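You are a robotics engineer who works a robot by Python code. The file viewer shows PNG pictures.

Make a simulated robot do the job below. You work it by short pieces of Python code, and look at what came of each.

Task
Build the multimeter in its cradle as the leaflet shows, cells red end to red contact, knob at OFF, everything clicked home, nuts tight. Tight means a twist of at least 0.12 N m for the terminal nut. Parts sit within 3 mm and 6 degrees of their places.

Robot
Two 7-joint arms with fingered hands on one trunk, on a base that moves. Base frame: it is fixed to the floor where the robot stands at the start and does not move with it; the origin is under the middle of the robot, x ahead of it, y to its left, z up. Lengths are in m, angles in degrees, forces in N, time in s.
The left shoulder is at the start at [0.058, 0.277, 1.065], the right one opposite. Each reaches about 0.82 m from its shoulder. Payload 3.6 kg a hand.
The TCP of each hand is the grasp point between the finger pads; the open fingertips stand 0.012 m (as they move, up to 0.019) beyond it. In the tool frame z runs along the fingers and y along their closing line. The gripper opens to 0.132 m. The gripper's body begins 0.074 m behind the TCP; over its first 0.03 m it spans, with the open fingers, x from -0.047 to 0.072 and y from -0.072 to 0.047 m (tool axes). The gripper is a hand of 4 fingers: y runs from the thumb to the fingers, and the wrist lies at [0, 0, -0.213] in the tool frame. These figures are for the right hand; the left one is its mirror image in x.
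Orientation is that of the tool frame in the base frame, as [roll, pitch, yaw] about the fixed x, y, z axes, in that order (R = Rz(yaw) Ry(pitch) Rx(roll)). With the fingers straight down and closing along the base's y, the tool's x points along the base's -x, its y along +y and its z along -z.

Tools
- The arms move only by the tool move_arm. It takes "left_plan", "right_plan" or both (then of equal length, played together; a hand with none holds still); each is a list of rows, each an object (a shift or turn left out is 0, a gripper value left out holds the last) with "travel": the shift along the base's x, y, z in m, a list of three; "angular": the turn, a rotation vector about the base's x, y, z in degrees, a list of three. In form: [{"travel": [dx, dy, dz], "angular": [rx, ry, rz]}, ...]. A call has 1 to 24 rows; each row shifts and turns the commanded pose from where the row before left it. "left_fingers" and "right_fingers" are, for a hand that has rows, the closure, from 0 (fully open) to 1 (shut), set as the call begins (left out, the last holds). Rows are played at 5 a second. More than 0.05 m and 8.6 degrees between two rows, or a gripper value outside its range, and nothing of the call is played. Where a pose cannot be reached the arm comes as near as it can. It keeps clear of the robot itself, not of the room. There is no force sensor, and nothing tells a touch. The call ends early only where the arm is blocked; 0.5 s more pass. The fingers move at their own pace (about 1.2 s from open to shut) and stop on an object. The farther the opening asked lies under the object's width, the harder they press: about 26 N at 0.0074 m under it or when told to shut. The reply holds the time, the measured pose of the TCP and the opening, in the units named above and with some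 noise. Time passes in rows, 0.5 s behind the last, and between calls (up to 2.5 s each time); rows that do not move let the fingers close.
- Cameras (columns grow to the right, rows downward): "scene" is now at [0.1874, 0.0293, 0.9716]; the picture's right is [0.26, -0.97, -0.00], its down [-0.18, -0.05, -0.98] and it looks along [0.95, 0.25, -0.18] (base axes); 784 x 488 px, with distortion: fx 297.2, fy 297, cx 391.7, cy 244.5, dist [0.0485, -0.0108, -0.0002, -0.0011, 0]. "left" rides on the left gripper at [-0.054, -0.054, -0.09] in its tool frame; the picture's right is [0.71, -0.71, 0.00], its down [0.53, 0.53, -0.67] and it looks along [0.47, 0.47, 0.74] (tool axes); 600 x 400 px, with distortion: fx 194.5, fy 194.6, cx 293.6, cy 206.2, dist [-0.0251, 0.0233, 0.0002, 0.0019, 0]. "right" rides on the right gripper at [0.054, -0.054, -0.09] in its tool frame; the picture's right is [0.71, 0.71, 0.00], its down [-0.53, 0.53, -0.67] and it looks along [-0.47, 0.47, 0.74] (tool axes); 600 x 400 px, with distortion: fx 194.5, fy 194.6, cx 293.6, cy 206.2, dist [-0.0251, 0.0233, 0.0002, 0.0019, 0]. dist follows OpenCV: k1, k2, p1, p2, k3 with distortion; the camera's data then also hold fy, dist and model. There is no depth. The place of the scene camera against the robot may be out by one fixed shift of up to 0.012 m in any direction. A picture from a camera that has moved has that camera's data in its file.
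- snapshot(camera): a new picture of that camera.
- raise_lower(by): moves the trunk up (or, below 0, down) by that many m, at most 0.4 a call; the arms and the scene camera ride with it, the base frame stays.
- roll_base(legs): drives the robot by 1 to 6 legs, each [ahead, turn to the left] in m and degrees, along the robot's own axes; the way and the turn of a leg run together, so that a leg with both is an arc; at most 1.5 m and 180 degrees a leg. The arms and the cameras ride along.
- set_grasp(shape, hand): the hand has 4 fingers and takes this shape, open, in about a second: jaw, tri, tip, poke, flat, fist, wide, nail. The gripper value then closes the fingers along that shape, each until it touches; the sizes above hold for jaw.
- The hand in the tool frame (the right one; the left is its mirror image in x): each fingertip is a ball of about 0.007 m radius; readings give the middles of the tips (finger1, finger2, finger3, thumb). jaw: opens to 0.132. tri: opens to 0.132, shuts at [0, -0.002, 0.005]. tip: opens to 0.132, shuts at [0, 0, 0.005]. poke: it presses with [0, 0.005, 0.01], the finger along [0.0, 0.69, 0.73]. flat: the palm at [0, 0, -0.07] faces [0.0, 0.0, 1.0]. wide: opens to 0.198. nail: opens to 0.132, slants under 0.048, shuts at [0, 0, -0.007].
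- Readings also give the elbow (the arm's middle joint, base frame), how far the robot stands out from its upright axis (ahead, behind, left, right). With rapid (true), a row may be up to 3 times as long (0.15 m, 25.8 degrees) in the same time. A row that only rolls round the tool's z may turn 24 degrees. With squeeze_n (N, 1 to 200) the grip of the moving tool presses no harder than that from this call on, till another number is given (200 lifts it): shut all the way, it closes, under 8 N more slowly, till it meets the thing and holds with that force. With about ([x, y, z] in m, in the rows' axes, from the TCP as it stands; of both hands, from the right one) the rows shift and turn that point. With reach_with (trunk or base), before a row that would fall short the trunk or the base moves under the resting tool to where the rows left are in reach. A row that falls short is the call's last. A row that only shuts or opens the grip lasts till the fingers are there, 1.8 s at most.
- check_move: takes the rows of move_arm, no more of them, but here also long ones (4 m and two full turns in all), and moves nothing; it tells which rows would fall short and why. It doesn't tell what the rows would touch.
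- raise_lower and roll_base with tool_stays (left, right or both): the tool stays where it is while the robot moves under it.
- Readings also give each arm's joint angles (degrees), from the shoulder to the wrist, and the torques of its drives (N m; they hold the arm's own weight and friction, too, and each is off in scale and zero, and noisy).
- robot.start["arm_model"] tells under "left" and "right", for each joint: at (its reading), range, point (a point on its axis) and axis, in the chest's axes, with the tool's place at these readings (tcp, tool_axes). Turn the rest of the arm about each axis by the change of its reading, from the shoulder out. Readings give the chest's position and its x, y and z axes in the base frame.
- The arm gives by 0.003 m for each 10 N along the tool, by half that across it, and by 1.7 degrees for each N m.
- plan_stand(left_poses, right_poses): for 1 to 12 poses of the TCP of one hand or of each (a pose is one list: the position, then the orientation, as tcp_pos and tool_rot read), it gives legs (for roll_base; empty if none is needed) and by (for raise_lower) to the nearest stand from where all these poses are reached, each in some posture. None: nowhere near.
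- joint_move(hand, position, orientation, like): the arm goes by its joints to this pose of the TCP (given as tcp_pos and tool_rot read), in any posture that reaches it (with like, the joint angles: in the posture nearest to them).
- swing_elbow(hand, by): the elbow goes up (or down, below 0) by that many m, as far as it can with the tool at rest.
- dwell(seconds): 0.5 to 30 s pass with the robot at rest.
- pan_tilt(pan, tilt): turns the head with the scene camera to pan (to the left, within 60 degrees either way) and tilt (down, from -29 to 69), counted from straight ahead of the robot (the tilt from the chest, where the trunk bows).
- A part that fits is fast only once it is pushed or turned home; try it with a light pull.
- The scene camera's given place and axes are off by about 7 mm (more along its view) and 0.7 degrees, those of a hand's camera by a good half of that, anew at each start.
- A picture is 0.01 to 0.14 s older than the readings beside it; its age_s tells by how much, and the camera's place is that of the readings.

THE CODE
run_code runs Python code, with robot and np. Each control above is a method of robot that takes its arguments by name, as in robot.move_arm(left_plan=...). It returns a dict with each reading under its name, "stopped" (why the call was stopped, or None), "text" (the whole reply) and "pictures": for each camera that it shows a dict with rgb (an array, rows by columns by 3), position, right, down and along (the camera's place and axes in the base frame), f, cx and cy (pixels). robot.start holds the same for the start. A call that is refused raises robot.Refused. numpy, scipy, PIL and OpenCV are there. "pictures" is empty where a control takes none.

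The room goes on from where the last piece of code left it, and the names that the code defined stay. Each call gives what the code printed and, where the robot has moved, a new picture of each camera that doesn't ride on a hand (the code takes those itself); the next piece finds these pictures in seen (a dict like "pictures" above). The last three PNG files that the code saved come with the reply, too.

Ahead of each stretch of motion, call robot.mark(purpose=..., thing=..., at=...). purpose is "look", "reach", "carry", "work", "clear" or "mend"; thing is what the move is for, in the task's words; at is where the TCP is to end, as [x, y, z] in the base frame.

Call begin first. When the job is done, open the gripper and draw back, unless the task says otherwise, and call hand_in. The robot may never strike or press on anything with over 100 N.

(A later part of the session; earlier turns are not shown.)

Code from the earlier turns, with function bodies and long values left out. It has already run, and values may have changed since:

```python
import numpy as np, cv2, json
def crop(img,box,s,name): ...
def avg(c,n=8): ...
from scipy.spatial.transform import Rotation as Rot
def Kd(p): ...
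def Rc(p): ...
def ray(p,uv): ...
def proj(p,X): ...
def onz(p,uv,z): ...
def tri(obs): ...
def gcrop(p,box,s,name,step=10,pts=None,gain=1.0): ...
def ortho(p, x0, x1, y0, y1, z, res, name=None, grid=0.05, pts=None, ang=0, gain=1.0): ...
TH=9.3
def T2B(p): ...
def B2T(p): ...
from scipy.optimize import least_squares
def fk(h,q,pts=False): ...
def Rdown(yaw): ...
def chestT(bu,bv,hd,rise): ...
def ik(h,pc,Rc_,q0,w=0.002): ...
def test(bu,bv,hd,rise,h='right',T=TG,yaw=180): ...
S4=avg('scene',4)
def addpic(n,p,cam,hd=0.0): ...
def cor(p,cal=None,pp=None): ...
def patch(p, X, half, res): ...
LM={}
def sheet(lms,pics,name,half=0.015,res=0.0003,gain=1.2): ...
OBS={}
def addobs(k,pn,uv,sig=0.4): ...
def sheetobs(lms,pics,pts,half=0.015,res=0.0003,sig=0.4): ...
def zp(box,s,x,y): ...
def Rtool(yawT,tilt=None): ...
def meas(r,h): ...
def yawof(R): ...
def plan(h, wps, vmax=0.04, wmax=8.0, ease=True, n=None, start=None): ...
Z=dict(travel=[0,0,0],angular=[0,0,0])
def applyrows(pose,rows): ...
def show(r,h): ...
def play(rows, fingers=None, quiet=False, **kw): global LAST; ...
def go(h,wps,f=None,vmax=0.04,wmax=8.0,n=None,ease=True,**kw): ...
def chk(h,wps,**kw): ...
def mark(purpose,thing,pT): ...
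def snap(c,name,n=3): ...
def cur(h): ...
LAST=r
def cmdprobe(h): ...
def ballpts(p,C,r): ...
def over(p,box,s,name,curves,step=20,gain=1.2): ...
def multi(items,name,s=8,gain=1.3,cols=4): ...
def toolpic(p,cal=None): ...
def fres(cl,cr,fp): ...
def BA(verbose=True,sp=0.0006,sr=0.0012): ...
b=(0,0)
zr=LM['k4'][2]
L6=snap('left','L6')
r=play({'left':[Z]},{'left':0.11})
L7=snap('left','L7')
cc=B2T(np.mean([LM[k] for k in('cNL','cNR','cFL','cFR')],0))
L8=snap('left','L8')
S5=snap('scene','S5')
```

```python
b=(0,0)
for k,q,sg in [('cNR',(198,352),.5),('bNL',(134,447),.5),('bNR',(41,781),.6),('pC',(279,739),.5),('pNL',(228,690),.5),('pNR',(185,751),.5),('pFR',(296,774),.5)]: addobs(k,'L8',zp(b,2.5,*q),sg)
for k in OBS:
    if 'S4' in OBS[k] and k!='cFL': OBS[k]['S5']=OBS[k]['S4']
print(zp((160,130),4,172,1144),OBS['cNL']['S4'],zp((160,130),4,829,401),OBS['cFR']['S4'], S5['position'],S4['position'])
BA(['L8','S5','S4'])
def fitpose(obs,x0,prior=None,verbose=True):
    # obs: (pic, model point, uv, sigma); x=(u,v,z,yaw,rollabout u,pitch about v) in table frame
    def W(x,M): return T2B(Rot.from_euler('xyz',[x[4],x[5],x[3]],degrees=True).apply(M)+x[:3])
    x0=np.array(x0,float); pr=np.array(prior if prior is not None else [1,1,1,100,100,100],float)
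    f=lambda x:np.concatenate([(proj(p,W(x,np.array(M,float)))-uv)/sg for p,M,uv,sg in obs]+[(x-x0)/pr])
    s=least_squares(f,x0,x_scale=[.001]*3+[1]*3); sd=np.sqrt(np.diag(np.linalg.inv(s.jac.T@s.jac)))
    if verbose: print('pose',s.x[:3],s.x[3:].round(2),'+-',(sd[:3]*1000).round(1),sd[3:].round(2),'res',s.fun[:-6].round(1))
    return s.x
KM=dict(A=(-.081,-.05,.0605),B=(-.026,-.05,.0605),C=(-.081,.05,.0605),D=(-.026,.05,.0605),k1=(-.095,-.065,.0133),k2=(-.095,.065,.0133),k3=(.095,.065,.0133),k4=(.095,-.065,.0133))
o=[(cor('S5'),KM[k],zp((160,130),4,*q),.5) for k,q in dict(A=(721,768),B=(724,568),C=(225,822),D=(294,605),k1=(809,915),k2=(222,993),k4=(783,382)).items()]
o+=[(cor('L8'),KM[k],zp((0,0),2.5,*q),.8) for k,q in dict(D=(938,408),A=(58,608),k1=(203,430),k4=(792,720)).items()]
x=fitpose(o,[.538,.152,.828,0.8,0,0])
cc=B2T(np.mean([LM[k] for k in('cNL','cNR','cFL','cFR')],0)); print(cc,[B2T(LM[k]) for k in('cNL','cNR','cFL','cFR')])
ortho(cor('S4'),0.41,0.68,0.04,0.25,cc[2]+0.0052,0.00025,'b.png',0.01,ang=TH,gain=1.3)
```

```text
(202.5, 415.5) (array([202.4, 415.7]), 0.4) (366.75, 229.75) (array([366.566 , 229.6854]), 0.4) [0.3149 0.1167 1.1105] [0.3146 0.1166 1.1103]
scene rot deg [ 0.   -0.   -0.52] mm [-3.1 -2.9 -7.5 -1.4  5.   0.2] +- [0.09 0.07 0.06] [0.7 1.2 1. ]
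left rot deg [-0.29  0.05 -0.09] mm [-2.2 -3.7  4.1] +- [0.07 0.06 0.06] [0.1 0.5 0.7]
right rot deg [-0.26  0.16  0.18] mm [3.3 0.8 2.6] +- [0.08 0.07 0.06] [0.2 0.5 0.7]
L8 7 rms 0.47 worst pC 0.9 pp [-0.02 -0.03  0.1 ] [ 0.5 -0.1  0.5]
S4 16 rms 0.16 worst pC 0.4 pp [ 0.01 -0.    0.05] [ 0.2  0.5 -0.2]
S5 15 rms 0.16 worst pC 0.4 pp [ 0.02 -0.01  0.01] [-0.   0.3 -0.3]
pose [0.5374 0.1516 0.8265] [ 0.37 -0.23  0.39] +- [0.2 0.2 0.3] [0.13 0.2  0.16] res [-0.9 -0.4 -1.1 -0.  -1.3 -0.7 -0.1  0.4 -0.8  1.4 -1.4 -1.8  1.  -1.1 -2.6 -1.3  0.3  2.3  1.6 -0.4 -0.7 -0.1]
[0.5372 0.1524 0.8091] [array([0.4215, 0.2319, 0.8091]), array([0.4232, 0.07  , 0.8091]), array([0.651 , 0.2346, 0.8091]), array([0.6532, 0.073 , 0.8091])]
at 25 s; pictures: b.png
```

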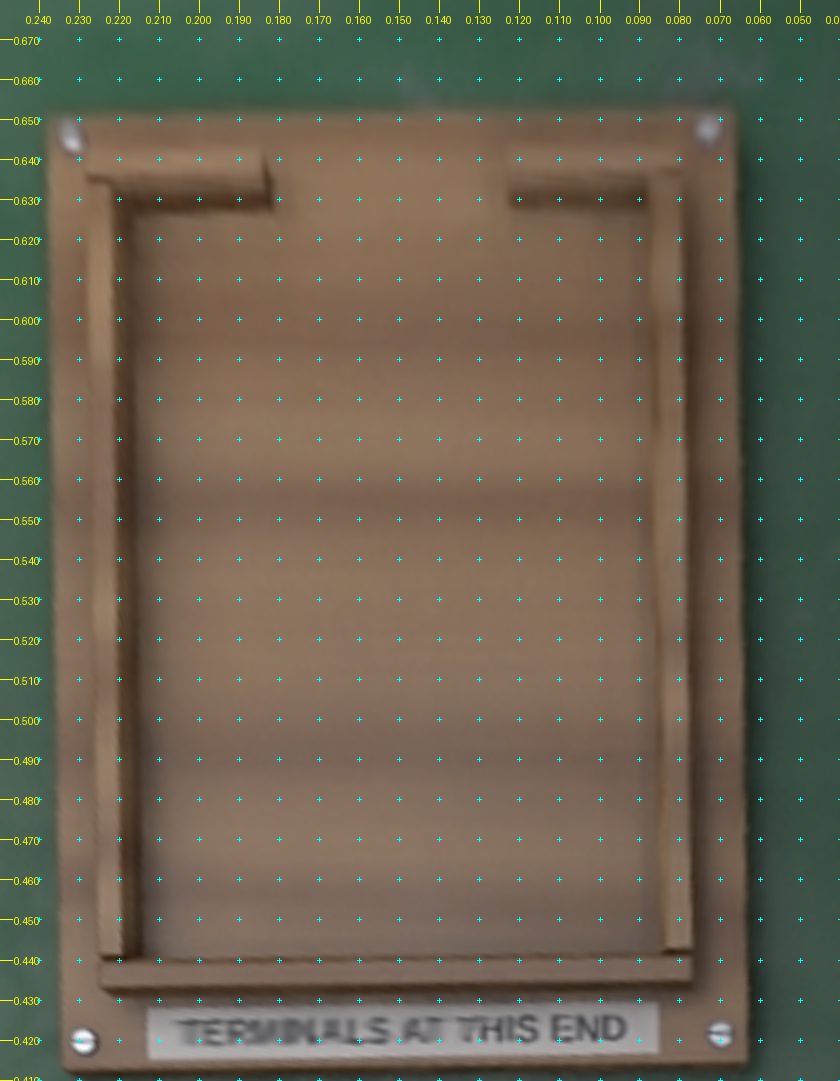

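```python
go('left',[(cur('left')+[0.0002,0.0009,-0.006],0.35),(cur('left')+[0.0002,0.0009,-0.0178],None)],vmax=0.005,ease=False)
L9=snap('left','L9'); S6=snap('scene','S6')
gcrop(L9,(0,0,600,400),2.5,'a.png',50,gain=1.2); print(LAST['left_fingertips'])
gcrop(S6,(180,200,410,440),5,'b.png',20,gain=1.3)
```

```text
t25.8 left T[0.5385 0.1542 0.8264] yaw 0.7 err mm [0.7 1.2 2.2] deg [-0.3   0.1  -0.45] open 0.1239 stop None
   q [63.5, 2.1, -78.3, 68.5, -117.7, 79.6, 144.4] tq [10.38, -0.51, 3.18, 2.86, 0.08, 0.02, 0.03]
[[-0.0755, -0.0004, 0.0036], [-0.0007, 0.0686, 0.006], [0.0849, -0.0002, -0.0011], [-0.0003, -0.0677, 0.0058]]
at 26 s; pictures: scene, a.png, b.png
```

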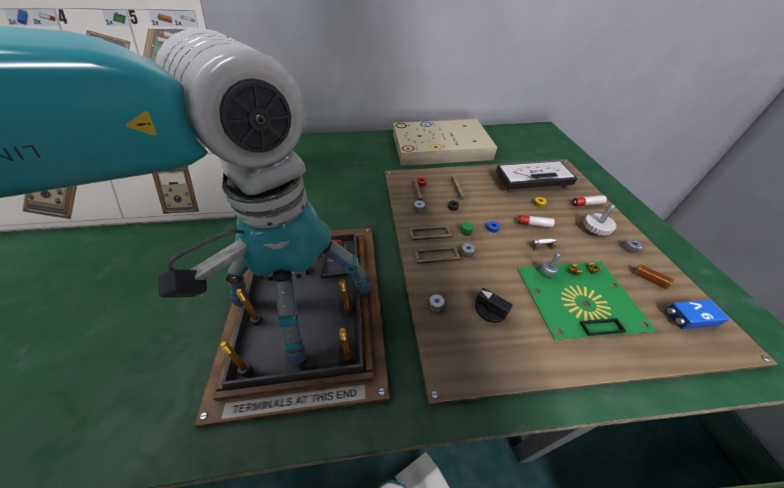

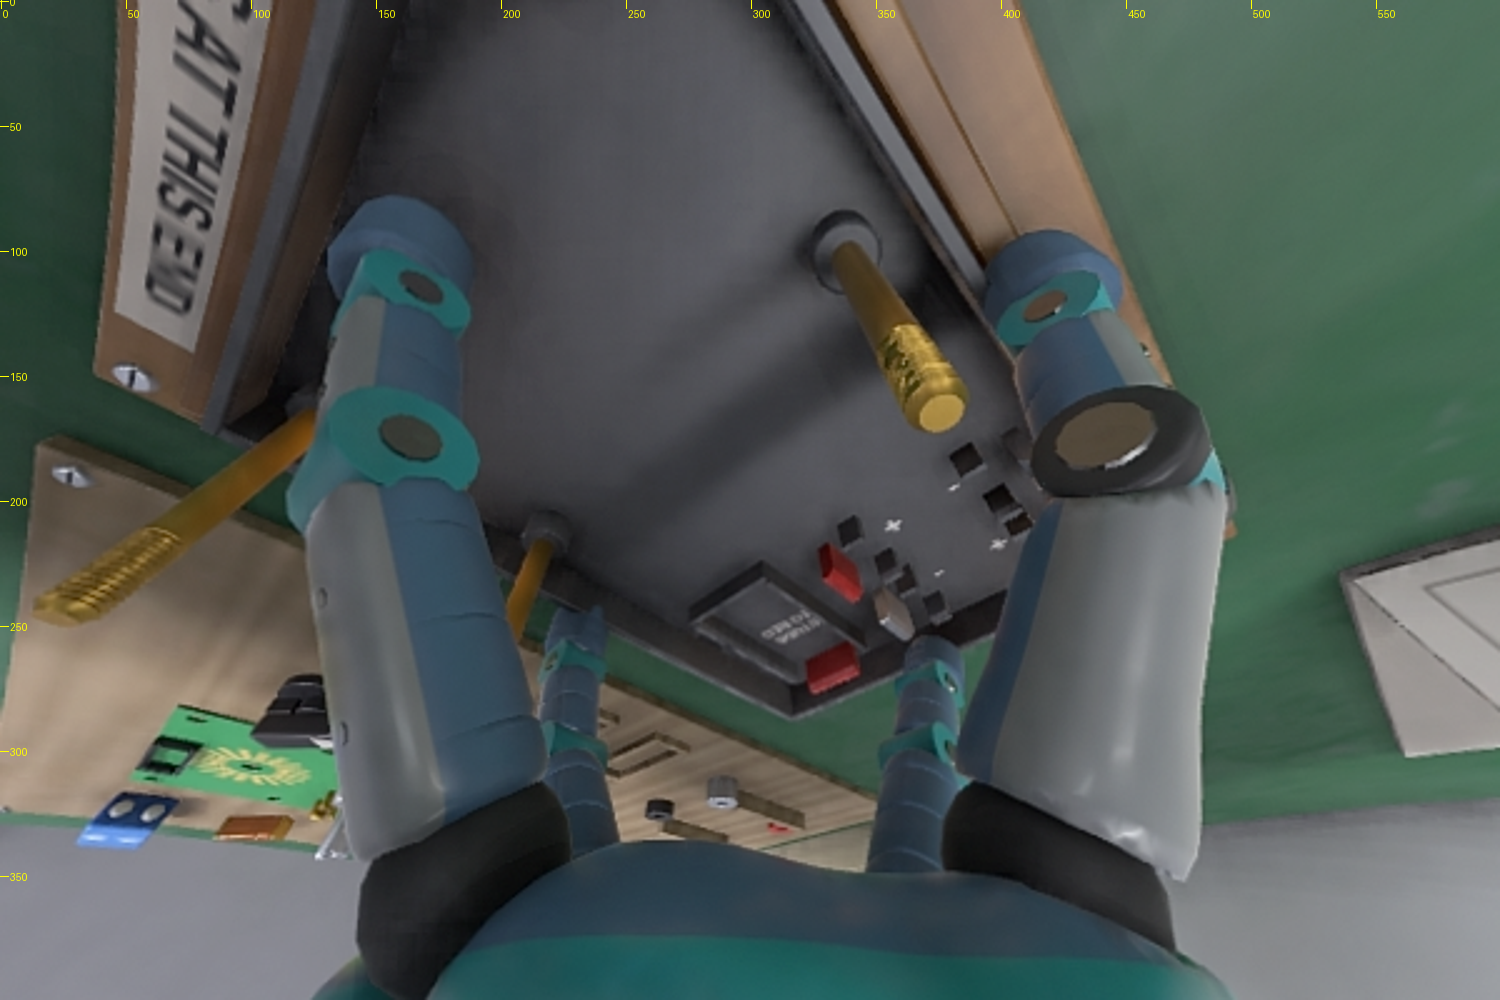

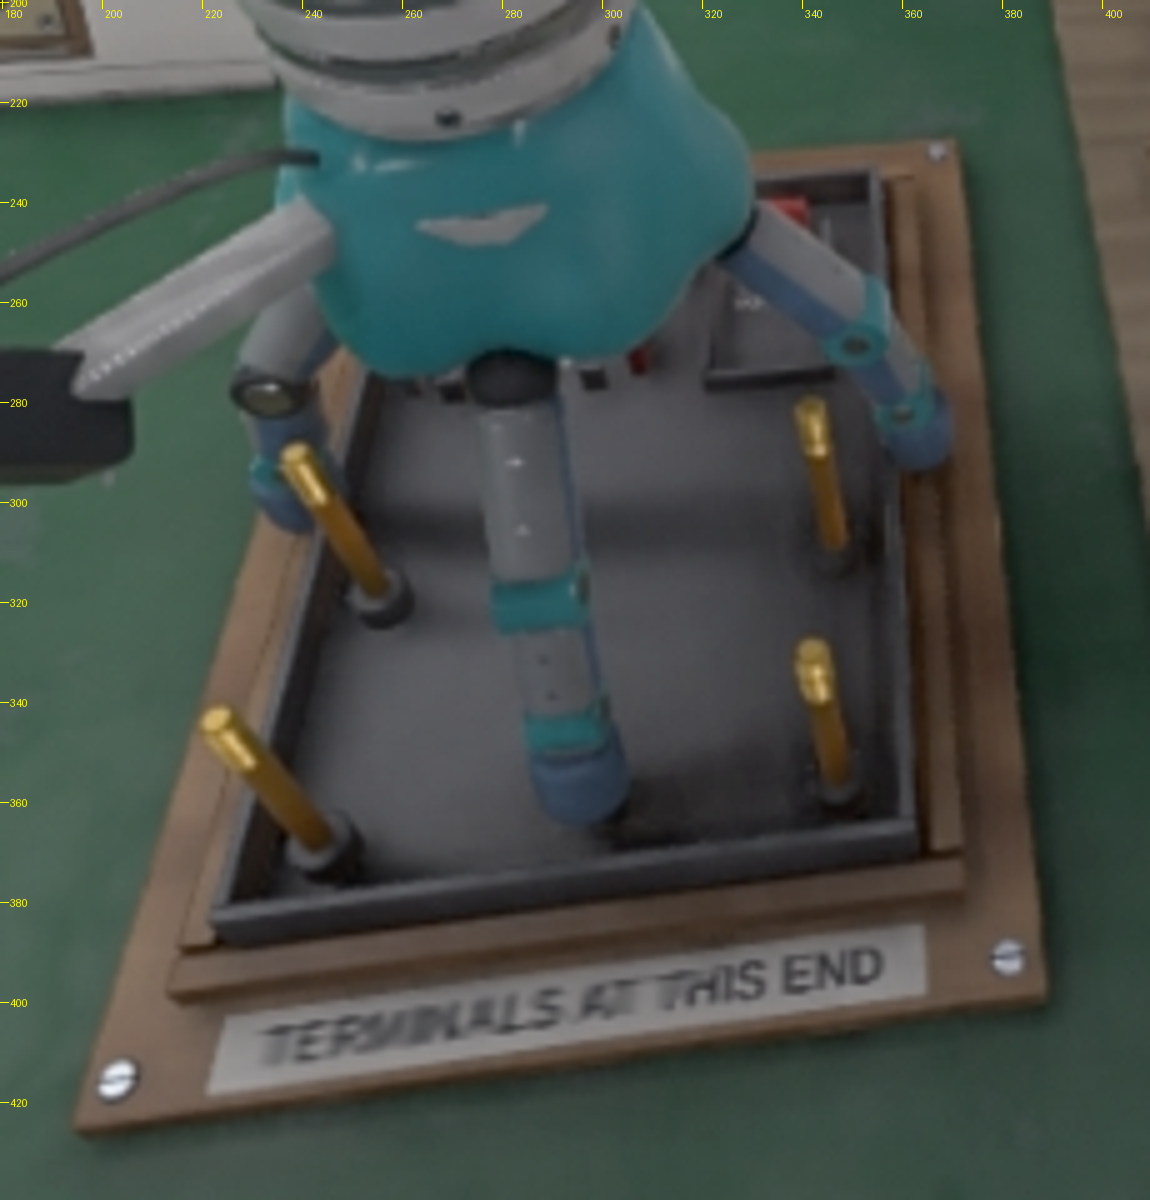

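```python
for k,q,sg in [('cNR',(133,378),.5),('bNL',(71,476),.6),('pC',(252,767),.5),('pNL',(197,718),.5),('pNR',(151,778),.5),('pFR',(273,798),.5)]: addobs(k,'L9',zp((0,0),2.5,*q),sg)
mark('clear','back case',[0.43,0.45,0.98])
r=play({'left':[Z]},{'left':0.0}); print(r['left_fingertips'])
c=cur('left')
go('left',[(c+[0,0,0.05],None),(c+[-0.005,0.02,0.095],None),([0.43,0.45,0.98],-15)])
S7=snap('scene','S7'); L10=snap('left','L10'); print(LAST['left_fingertips'])
gcrop(S7,(180,200,410,440),5,'a.png',20,gain=1.5)
gcrop(L10,(0,0,600,400),2,'b.png',50,gain=1.2)
gcrop(S7,(500,150,784,370),5.5,'c.png',20,gain=1.2)
```

```text
t26.5 left T[0.5379 0.1526 0.8261] yaw 0.9 err mm [ 0.1 -0.4  1.9] deg [-0.1   0.1  -0.25] open 0.13 stop None
   q [63.5, 1.9, -78.4, 68.2, -117.8, 79.6, 144.5] tq [11.29, -0.56, 2.73, 2.03, -0.17, 0.39, 0.02]
[[-0.0755, -0.0004, 0.0036], [-0.0005, 0.0708, 0.0048], [0.0849, -0.0002, -0.0011], [0.0007, -0.0723, 0.005]]
t29.5 left T[0.43   0.4515 0.9805] yaw -14.0 err mm [0.  1.5 0.5] deg [-0.22 -0.05 -0.15] open 0.131 stop None
   q [59.4, 60.7, -61.3, 113.0, -100.1, 88.4, 113.4] tq [12.31, 4.62, 4.82, 1.96, -0.21, 0.26, 0.0]
[[-0.0919, -0.0002, -0.0062], [0.0, 0.0726, 0.0047], [0.0967, 0.0, -0.0095], [-0.0002, -0.0732, 0.0045]]
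at 30 s; pictures: scene, a.png, b.png, c.png
```

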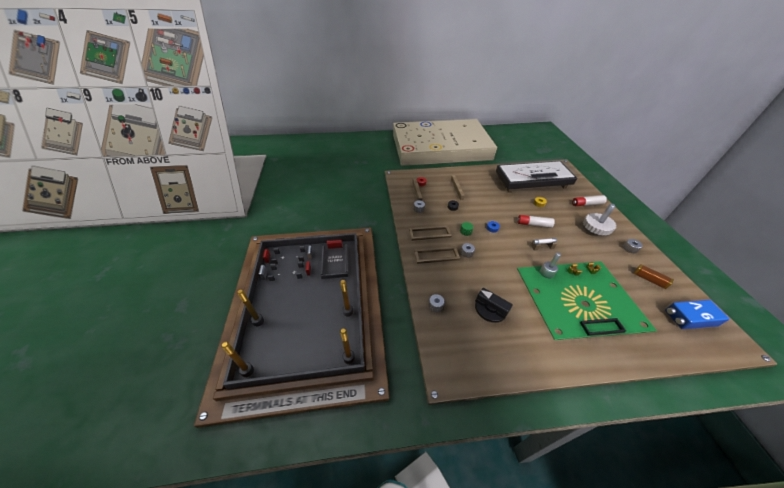

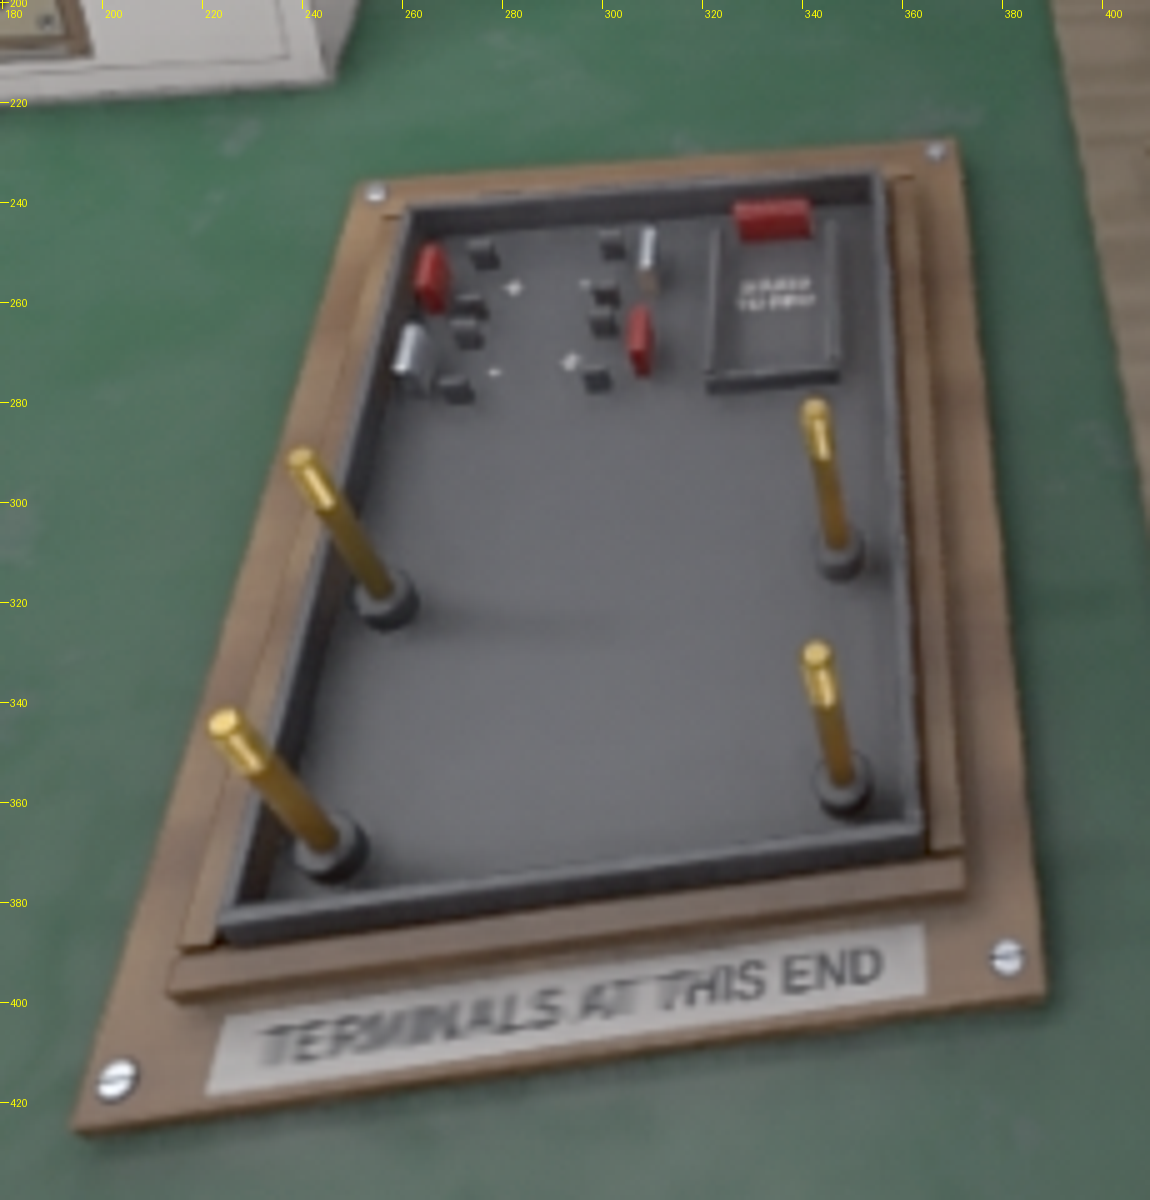

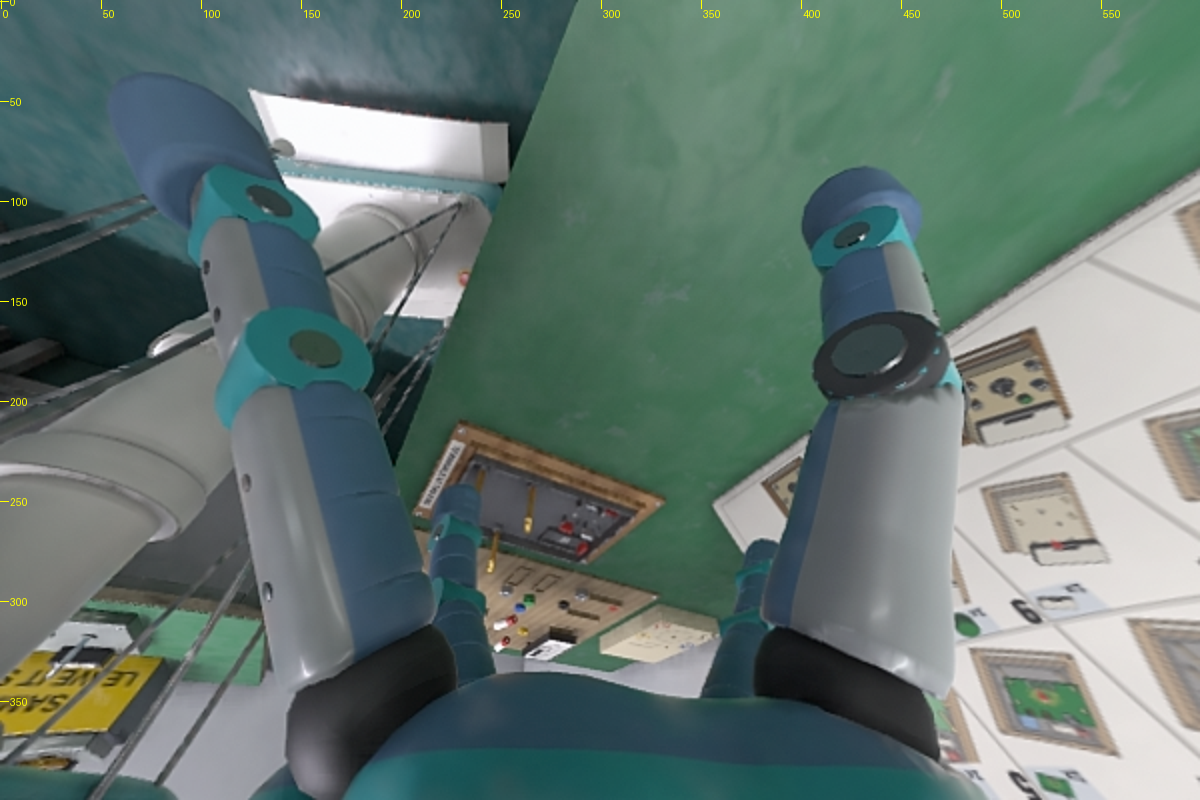

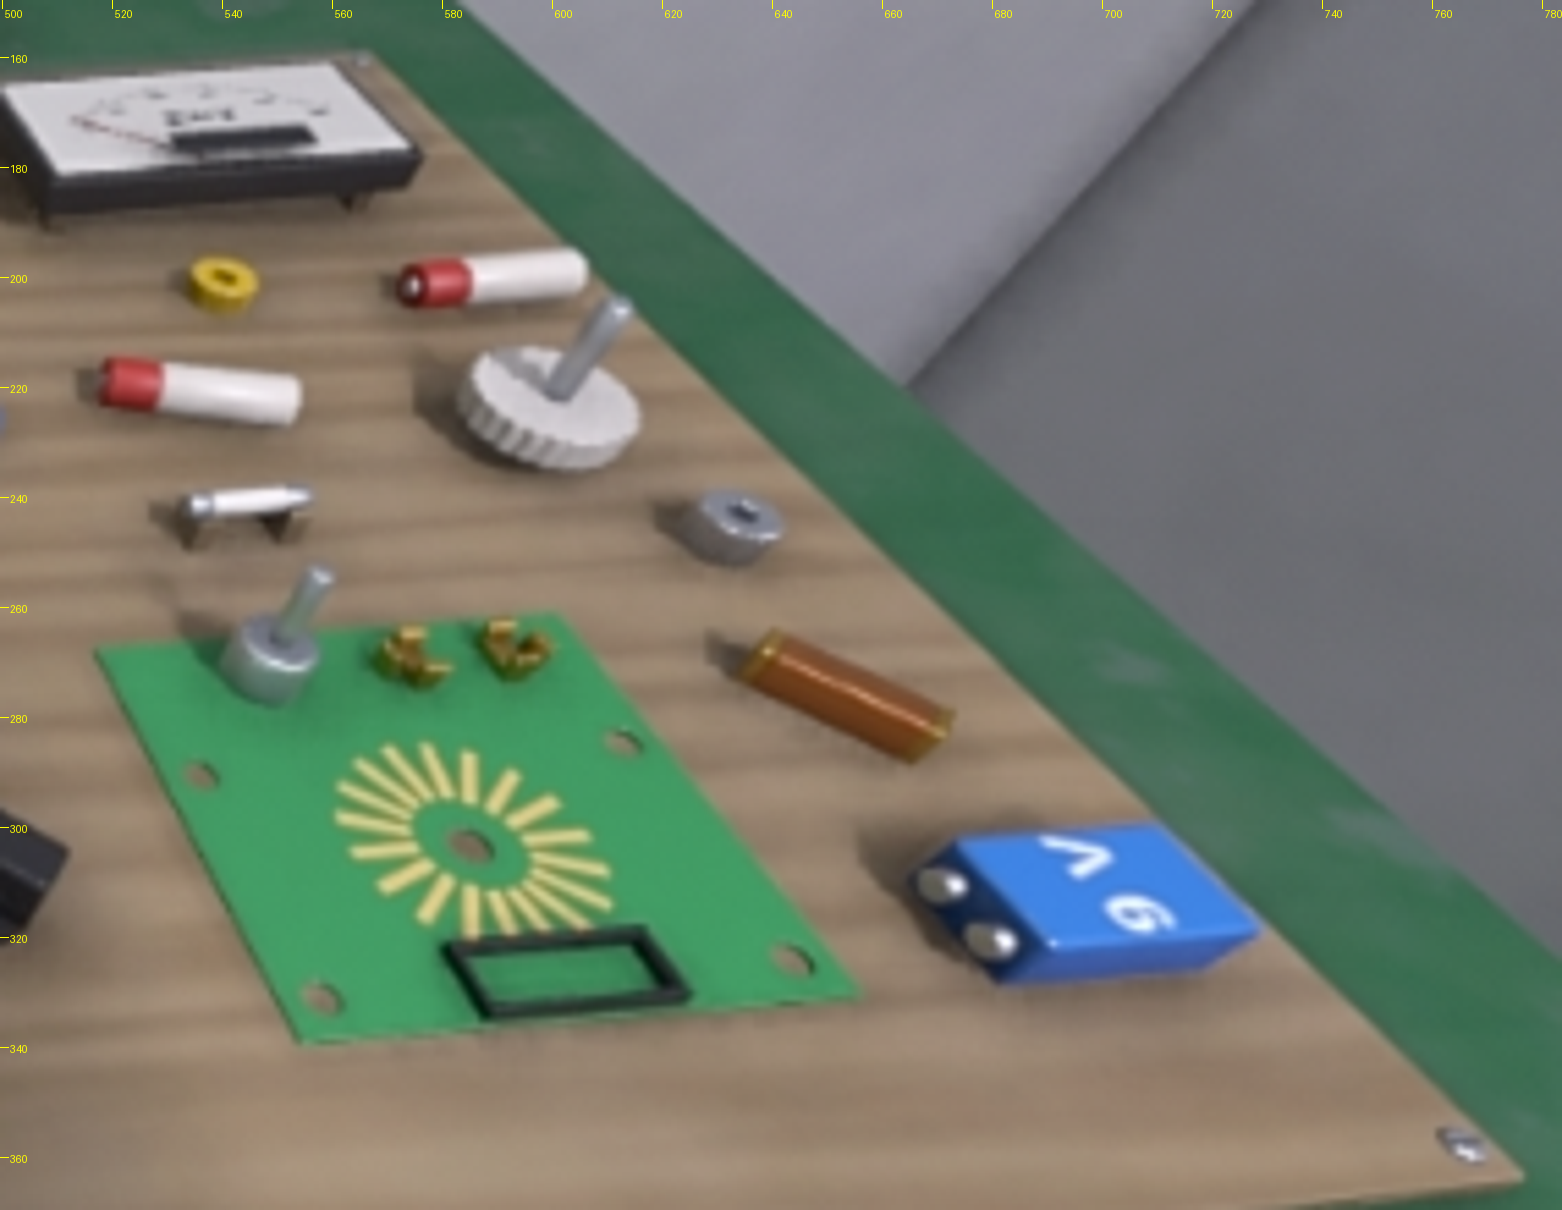

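```python
for k in OBS:
    if 'S4' in OBS[k]: OBS[k]['S7']=OBS[k]['S4']
addobs('cNL','L10',(230.3,213.7),.5); addobs('cFL','L10',(328.5,250.5),.5)
BA(['L10','L9','S7'])
Z7=lambda x,y:(cor('S7'),zp((500,150),5.5,x,y)); Z1=lambda x,y:(cor('S1'),zp((370,110),5.5,x,y)); Z0=lambda x,y:(cor('S0'),zp((390,235),4,x,y))
def T3(name,*o):
    X,e=tri(o); print(f'{name:10s}',B2T(X),e); return B2T(X)
T3('9V FL',Z7(958,838),Z1(1158,812),Z0(1270,474));T3('9V FR',Z7(1158,824),Z1(1333,813),Z0(1487,487));T3('9V NL',Z7(1050,946),Z1(1199,877),Z0(1370,535));T3('9V NR',Z7(1263,932),Z1(1381,880));T3('9V NLb',Z7(1000,982),Z1(1180,918),Z0(1365,594))
T3('stud',Z7(943,884),Z1(1146,845),Z0(1280,515));T3('stud',Z7(990,941),Z1(1168,880),Z0(1330,547))
T3('pot tip',Z7(321,575),Z1(683,585),Z0(664,259));T3('rotor tip',Z7(620,305),Z1(995,428),Z0(914,178));T3('rotor foot',Z7(560,392),Z1(963,503),Z0(903,257))
T3('nut',Z7(743,513),Z1(1090,601),Z0(1073,325));T3('yellow',Z7(225,276),Z1(729,420),Z0(651,210))
T3('fuseL',Z7(195,505),Z1(640,564),Z0(606,284));T3('fuseR',Z7(302,496),Z1(727,564),Z0(690,289))
T3('cell2+',Z7(411,287),Z1(885,436),Z0(798,228)); T3('cell2-',Z7(576,270),Z1(1026,434),Z0(928,232))
T3('cell1+',Z7(104,380),Z1(598,482),Z0(548,243)); T3('cell1-',Z7(292,399),Z1(745,503),Z0(686,261))
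for k in('bNL','pC','cNL','covR'): print(k,B2T(LM[k]))
o=[(cor('S7'),KM[k],zp((180,200),5,*q),.4) for k,q in dict(A=(817,653),B=(815,406),C=(223,721),D=(300,457),k1=(921,824),k2=(218,911),k4=(880,170),k3=(408,207)).items()]
KP=fitpose(o,[.538,.152,.808,0.8,0,0],[1,1,1,10,.1,.1])
# the case's inside, in its own frame
o=[(cor(n),KM[k],OBS[kk][n][0],.5) for k,kk in dict(A='kA',B='kB',C='kC',D='kD',k1='k1',k2='k2',k3='k3',k4='k4').items() for n in OBS[kk]]
K0=fitpose(o,[.54,.554,.803,-88.6,0,0],[1,1,1,10,.1,.1],verbose=False); print(K0)
def inK(XT,K): return Rot.from_euler('z',-K[3],degrees=True).apply(XT-K[:3])
def fromK(M,K): return Rot.from_euler('z',K[3],degrees=True).apply(M)+K[:3]
def lortho(p,K,box,z,res,name,grid=0.005,gain=1.3):
    # top view in a part's own frame K; box=(x0,x1,y0,y1)
    q=dict(p); Rk=Rot.from_euler('z',K[3]+TH,degrees=True).as_matrix()
    q['position']=Rk.T@(p['position']-T2B(K[:3]))
    for a in('right','down','along'): q[a]=Rk.T@p[a]
    return ortho(q,*box,z,res,name,grid,gain=gain)
lortho(cor('L4'),K0,(0.01,0.1,-0.07,0.07),0.0025,0.0001,'a.png')
lortho(cor('L4'),K0,(0.01,0.1,-0.07,0.07),0.0085,0.0001,'b.png')
lortho(cor('S7'),KP,(0.01,0.1,-0.07,0.07),0.0025,0.0001,'c.png',gain=1.6)
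```

```text
scene rot deg [-0.   -0.01 -0.51] mm [-3.2 -3.1 -7.8 -1.5  5.  -0.4] +- [0.08 0.06 0.05] [0.7 1.2 1. ]
left rot deg [-0.33  0.06 -0.11] mm [-2.2 -3.8  4.2] +- [0.07 0.05 0.05] [0.1 0.5 0.7]
right rot deg [-0.25  0.17  0.2 ] mm [3.2 0.9 2.7] +- [0.08 0.07 0.06] [0.2 0.5 0.7]
L10 2 rms 1.03 worst cNL 1.3 pp [-0.09 -0.07  0.01] [ 0.6 -0.6  0.9]
L9 6 rms 0.50 worst pNR 0.7 pp [0.03 0.01 0.08] [0.  0.3 0.1]
S7 16 rms 0.14 worst pC 0.4 pp [0.01 0.   0.01] [ 0.1  0.2 -0.4]
9V FL      [ 0.4829 -0.2702  0.8219] [[-0.4, 0.1], [-0.4, -0.3], [1.3, 0.2]]
9V FR      [ 0.4824 -0.3135  0.8225] [[0.5, -0.2], [-0.4, 0.1], [0.3, 0.2]]
9V NL      [ 0.4586 -0.2692  0.8219] [[-0.4, -0.3], [-0.4, 0.2], [1.2, -0.2]]
9V NR      [ 0.4569 -0.3111  0.8237] [[0.5, -0.4], [-0.4, 0.3]]
9V NLb     [ 0.4586 -0.2707  0.8072] [[0.3, -0.3], [-0.6, -0.0], [0.9, 0.4]]
stud       [ 0.4768 -0.2676  0.8149] [[0.1, -0.2], [-0.2, 0.1], [0.3, 0.0]]
stud       [ 0.4638 -0.2669  0.8151] [[0.1, -0.4], [-0.5, 0.2], [0.7, 0.0]]
pot tip    [ 0.5466 -0.1577  0.8457] [[-0.1, -0.1], [-0.0, 0.1], [0.1, -0.1]]
rotor tip  [ 0.6199 -0.2687  0.8538] [[-0.4, 0.2], [0.1, -0.1], [0.1, -0.1]]
rotor foot [ 0.6203 -0.2691  0.8249] [[-0.3, -0.2], [0.0, 0.4], [0.1, -0.3]]
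nut        [ 0.5779 -0.2937  0.8191] [[0.1, 0.1], [-0.1, -0.2], [0.0, 0.2]]
yellow     [ 0.6883 -0.214   0.8156] [[0.2, 0.1], [-0.1, -0.2], [-0.1, 0.2]]
fuseL      [ 0.5959 -0.1621  0.8177] [[0.2, -0.1], [-0.2, -0.0], [0.1, 0.1]]
fuseR      [ 0.596  -0.1896  0.8178] [[-0.3, 0.0], [-0.1, 0.1], [0.4, -0.2]]
cell2+     [ 0.6799 -0.2668  0.8139] [[0.0, -0.1], [-0.1, 0.1], [0.2, -0.0]]
cell2-     [ 0.6803 -0.3153  0.8151] [[-0.8, 0.2], [-0.1, 0.0], [0.8, -0.3]]
cell1+     [ 0.6492 -0.1608  0.8134] [[-0.4, 0.1], [0.2, 0.1], [0.1, -0.2]]
cell1-     [ 0.6349 -0.2063  0.8146] [[-1.1, 0.2], [-0.0, 0.3], [1.0, -0.6]]
bNL [0.4156 0.019  0.8067]
pC [ 0.4987 -0.1825  0.8083]
cNL [0.4213 0.2322 0.8086]
covR [ 0.8602 -0.0182  0.8268]
pose [0.5389 0.1522 0.8084] [0.93 0.04 0.13] +- [0.3 0.2 0.5] [0.1  0.09 0.09] res [-1.3 -1.  -1.   0.8  1.8 -0.5  1.2  0.1 -1.7  0.6  0.4  3.1  0.6 -2.3 -0.1 -2.2]
[  0.5401   0.5534   0.8021 -88.6497  -0.0194   0.0442]
at 30 s; pictures: a.png, b.png, c.png
```

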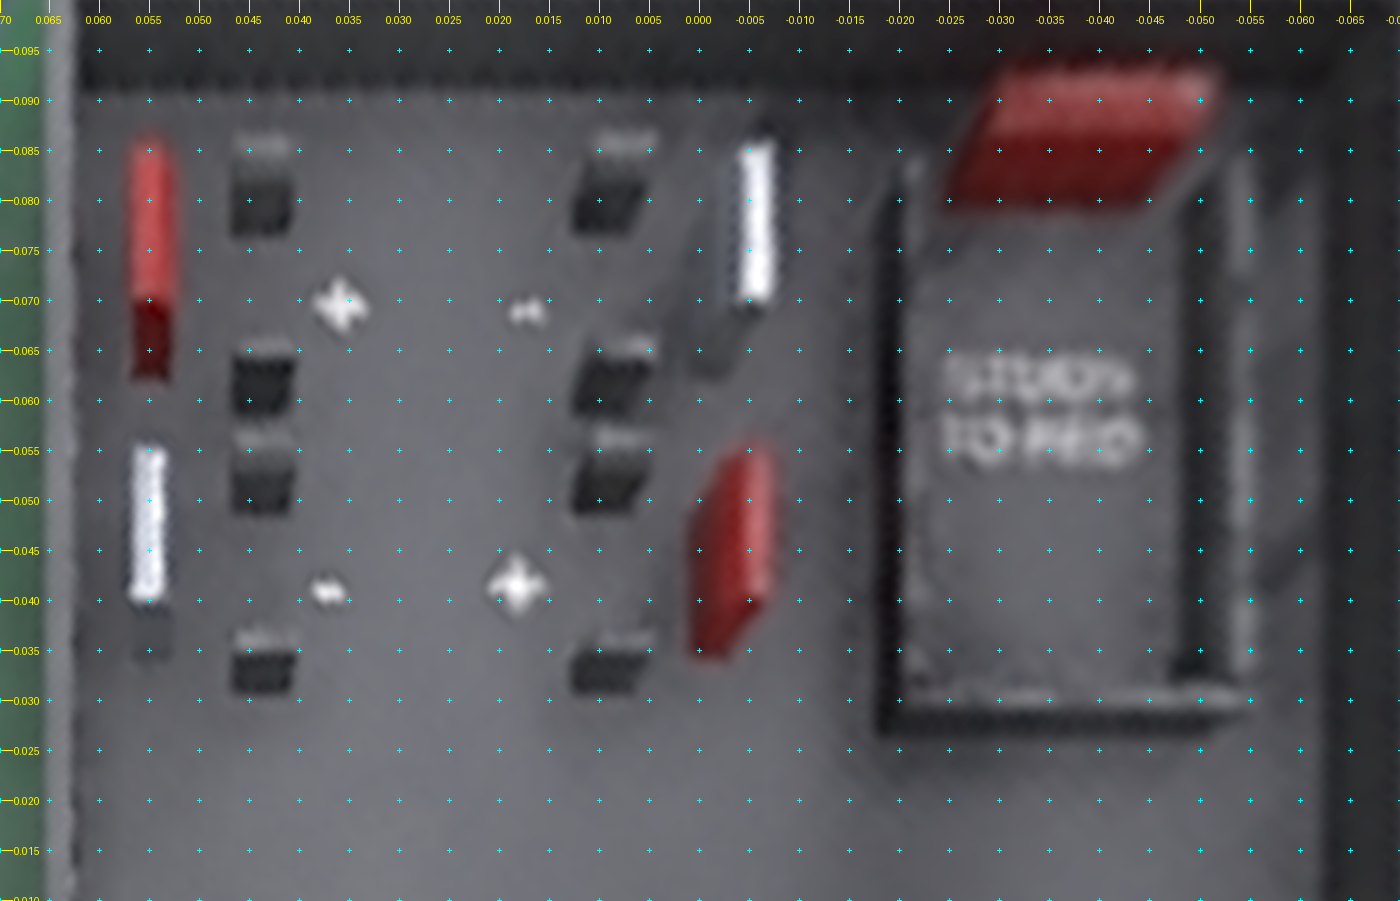

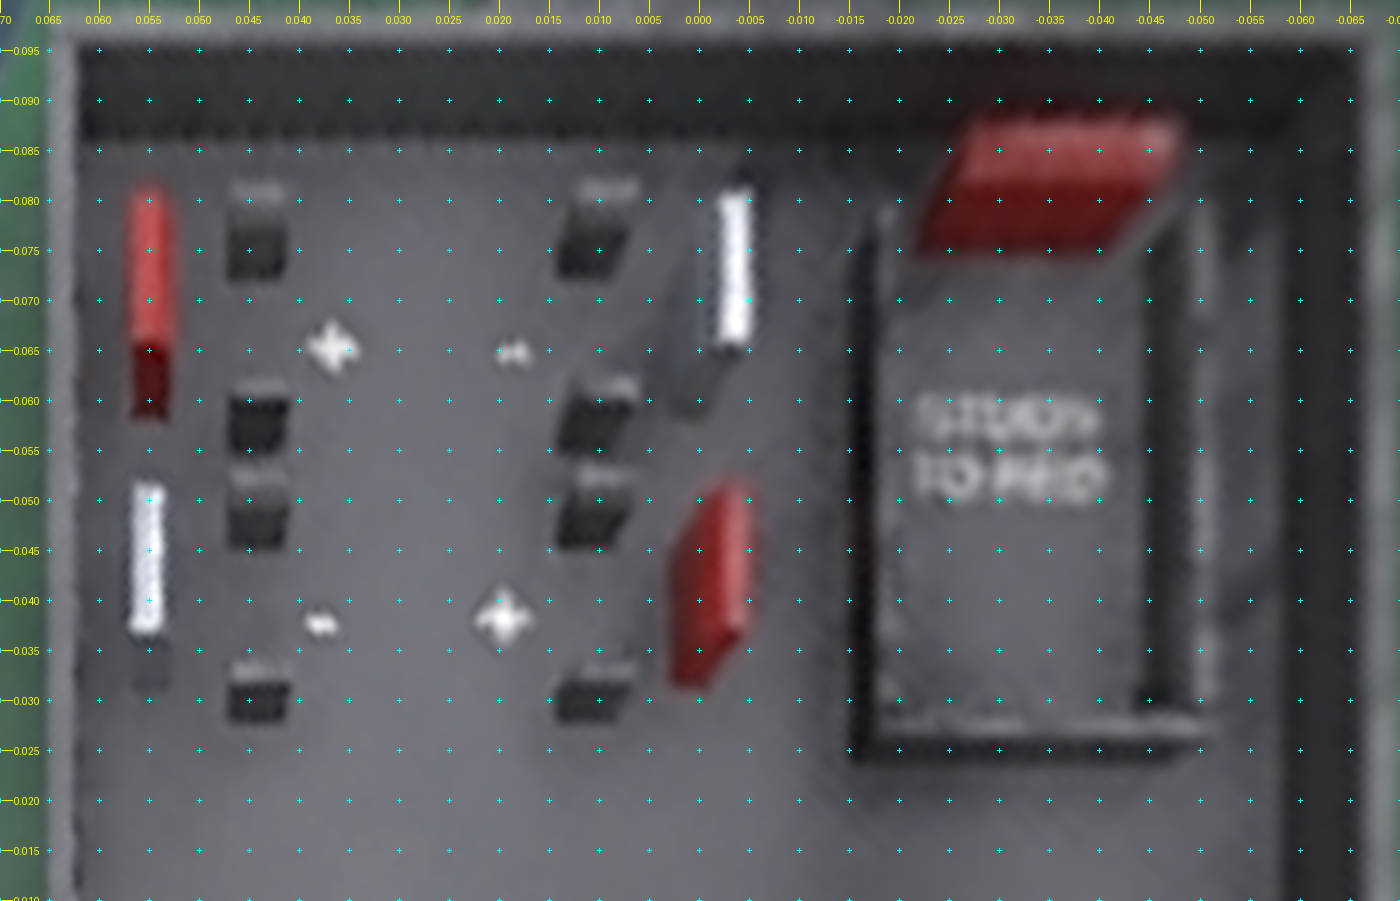

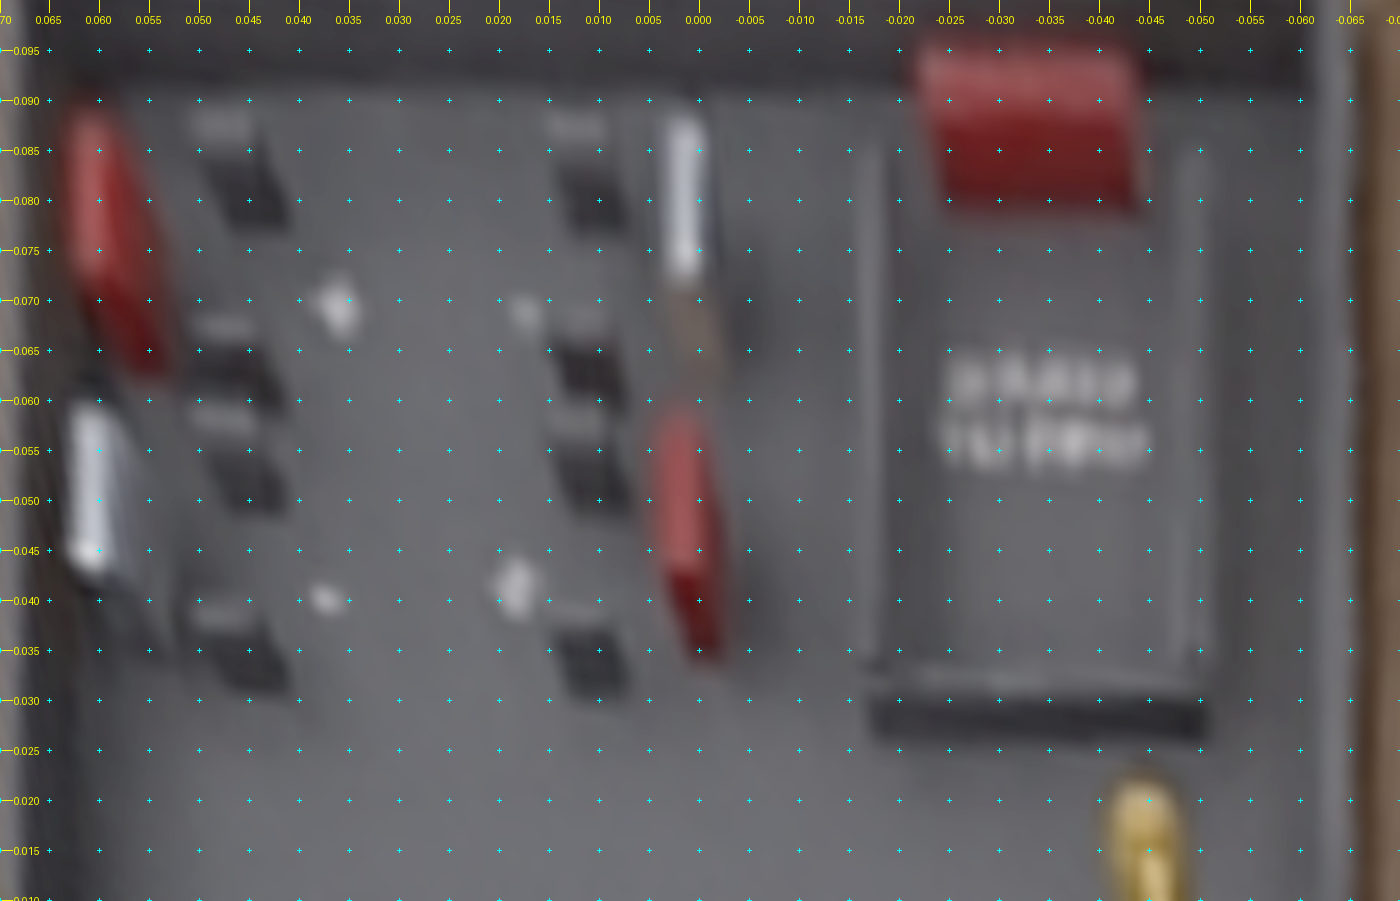

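```python
mark('reach','9 V block',[0.4705,-0.2912,0.823])
r=robot.set_grasp(shape='tip',hand='right'); LAST=r
print(r['right_fingertips']); e=cmdprobe('right'); print(e.round(1)); show(r,'right')
chk('right',[([0.47,-0.1,1.15],30),([0.4705,-0.2912,0.88],Rtool(268.6)),([0.4705,-0.2912,0.823],None),([0.4705,-0.2912,0.89],None),([0.592,0.119,0.9],-88),([0.592,0.119,0.827],None)])
```

```text
[[0.0936, -0.0003, -0.0067], [0.0007, 0.0718, 0.0051], [-0.0937, -0.0001, -0.007], [-0.0003, -0.0727, 0.0052]]
[[-0.6 -0.1  0.2]
 [ 0.3  0.5 -0.1]
 [-0.1  0.3  0. ]
 [-0.2 -0.4  0.1]]
t30.4 right T[0.4381 0.1444 1.3378] yaw -154.5 err mm [ 0.6  1.2 -0.5] deg [ 0.  -0.   0.1] open 0.132 stop None
   q [112.0, 29.5, -45.8, 95.6, 119.8, -115.1, 12.9] tq [10.17, 5.19, 5.88, -1.0, -0.06, 0.19, 0.24]
right hand would fall short: row 1, 2, 3, 4, 5 (row 1: joint 4, 6 at its end (1 is at the shoulder); short by 0.065 m and 6.0 degrees; another posture of the arm reaches the last pose; with reach_with the robot looks for a place from which the rows are in reach)
right fingertips at the last pose, as now bent (base frame): [[0.472, 0.197, 0.834], [0.552, 0.284, 0.822], [0.657, 0.229, 0.834], [0.577, 0.141, 0.822]]
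at 30 s; pictures: scene
```

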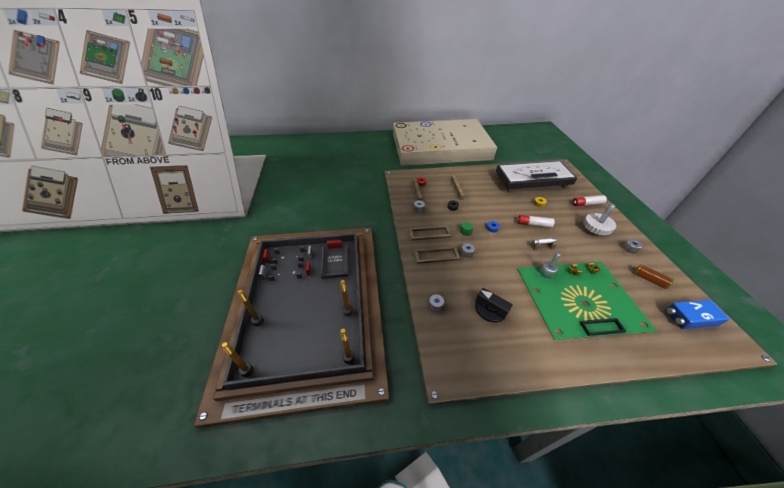

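```python
chk('right',[([0.56,0.04,1.12],20),([0.58,-0.15,0.95],20),([0.4705,-0.2912,0.875],Rtool(268.6)),([0.4705,-0.2912,0.823],None),([0.4705,-0.2912,0.87],None),([0.58,-0.1,0.9],-40),([0.592,0.119,0.9],-48),([0.592,0.119,0.827],None)])
rows=plan('right',[([0.56,0.04,1.12],20),([0.58,-0.15,0.95],20),([0.4705,-0.2912,0.875],Rtool(268.6))],vmax=0.045); print(len(rows))
print(robot.check_move(right_plan=rows)['text'])
```

```text
every row is in reach
right fingertips at the last pose, as now bent (base frame): [[0.472, 0.197, 0.834], [0.552, 0.284, 0.822], [0.657, 0.229, 0.834], [0.578, 0.141, 0.822]]
19
every row is in reach
right fingertips at the last pose, as now bent (base frame): [[0.524, -0.304, 0.882], [0.44, -0.221, 0.87], [0.498, -0.118, 0.882], [0.583, -0.201, 0.87]]
at 30 s; pictures: scene
```

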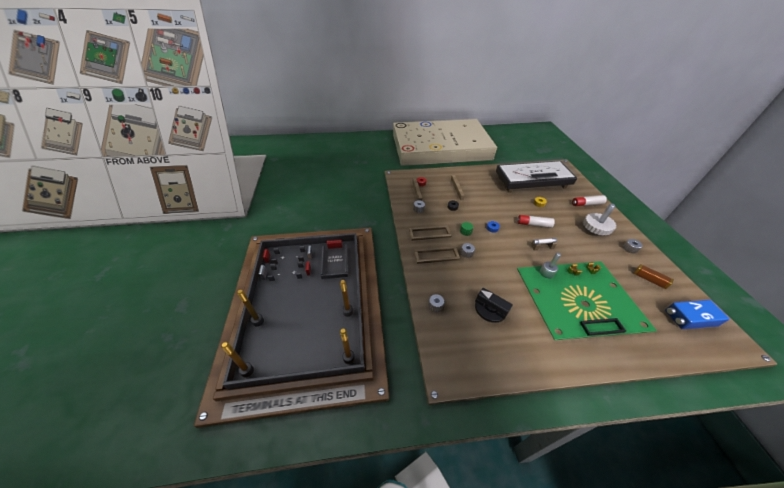

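```python
play({'right':rows},{'right':0.65}); print(LAST['right_fingertips'])
R4=snap('right','R4'); S8=snap('scene','S8')
gcrop(R4,(0,0,600,400),2.5,'a.png',50,gain=1.1)
```

```text
t34.9 right T[ 0.4688 -0.2909  0.8732] yaw -91.3 err mm [-1.7  0.3 -1.8] deg [0.2 0.1 0.1] open 0.0458 stop None
   q [26.2, 107.2, -89.4, 144.2, 39.2, -42.1, -85.9] tq [1.75, 9.58, 3.09, 2.77, 0.01, 0.1, 0.26]
[[0.0928, -0.0002, -0.0079], [-0.0001, 0.0287, 0.0049], [-0.0921, 0.0008, -0.0054], [-0.0003, -0.0295, 0.0045]]
at 35 s; pictures: scene, a.png
```

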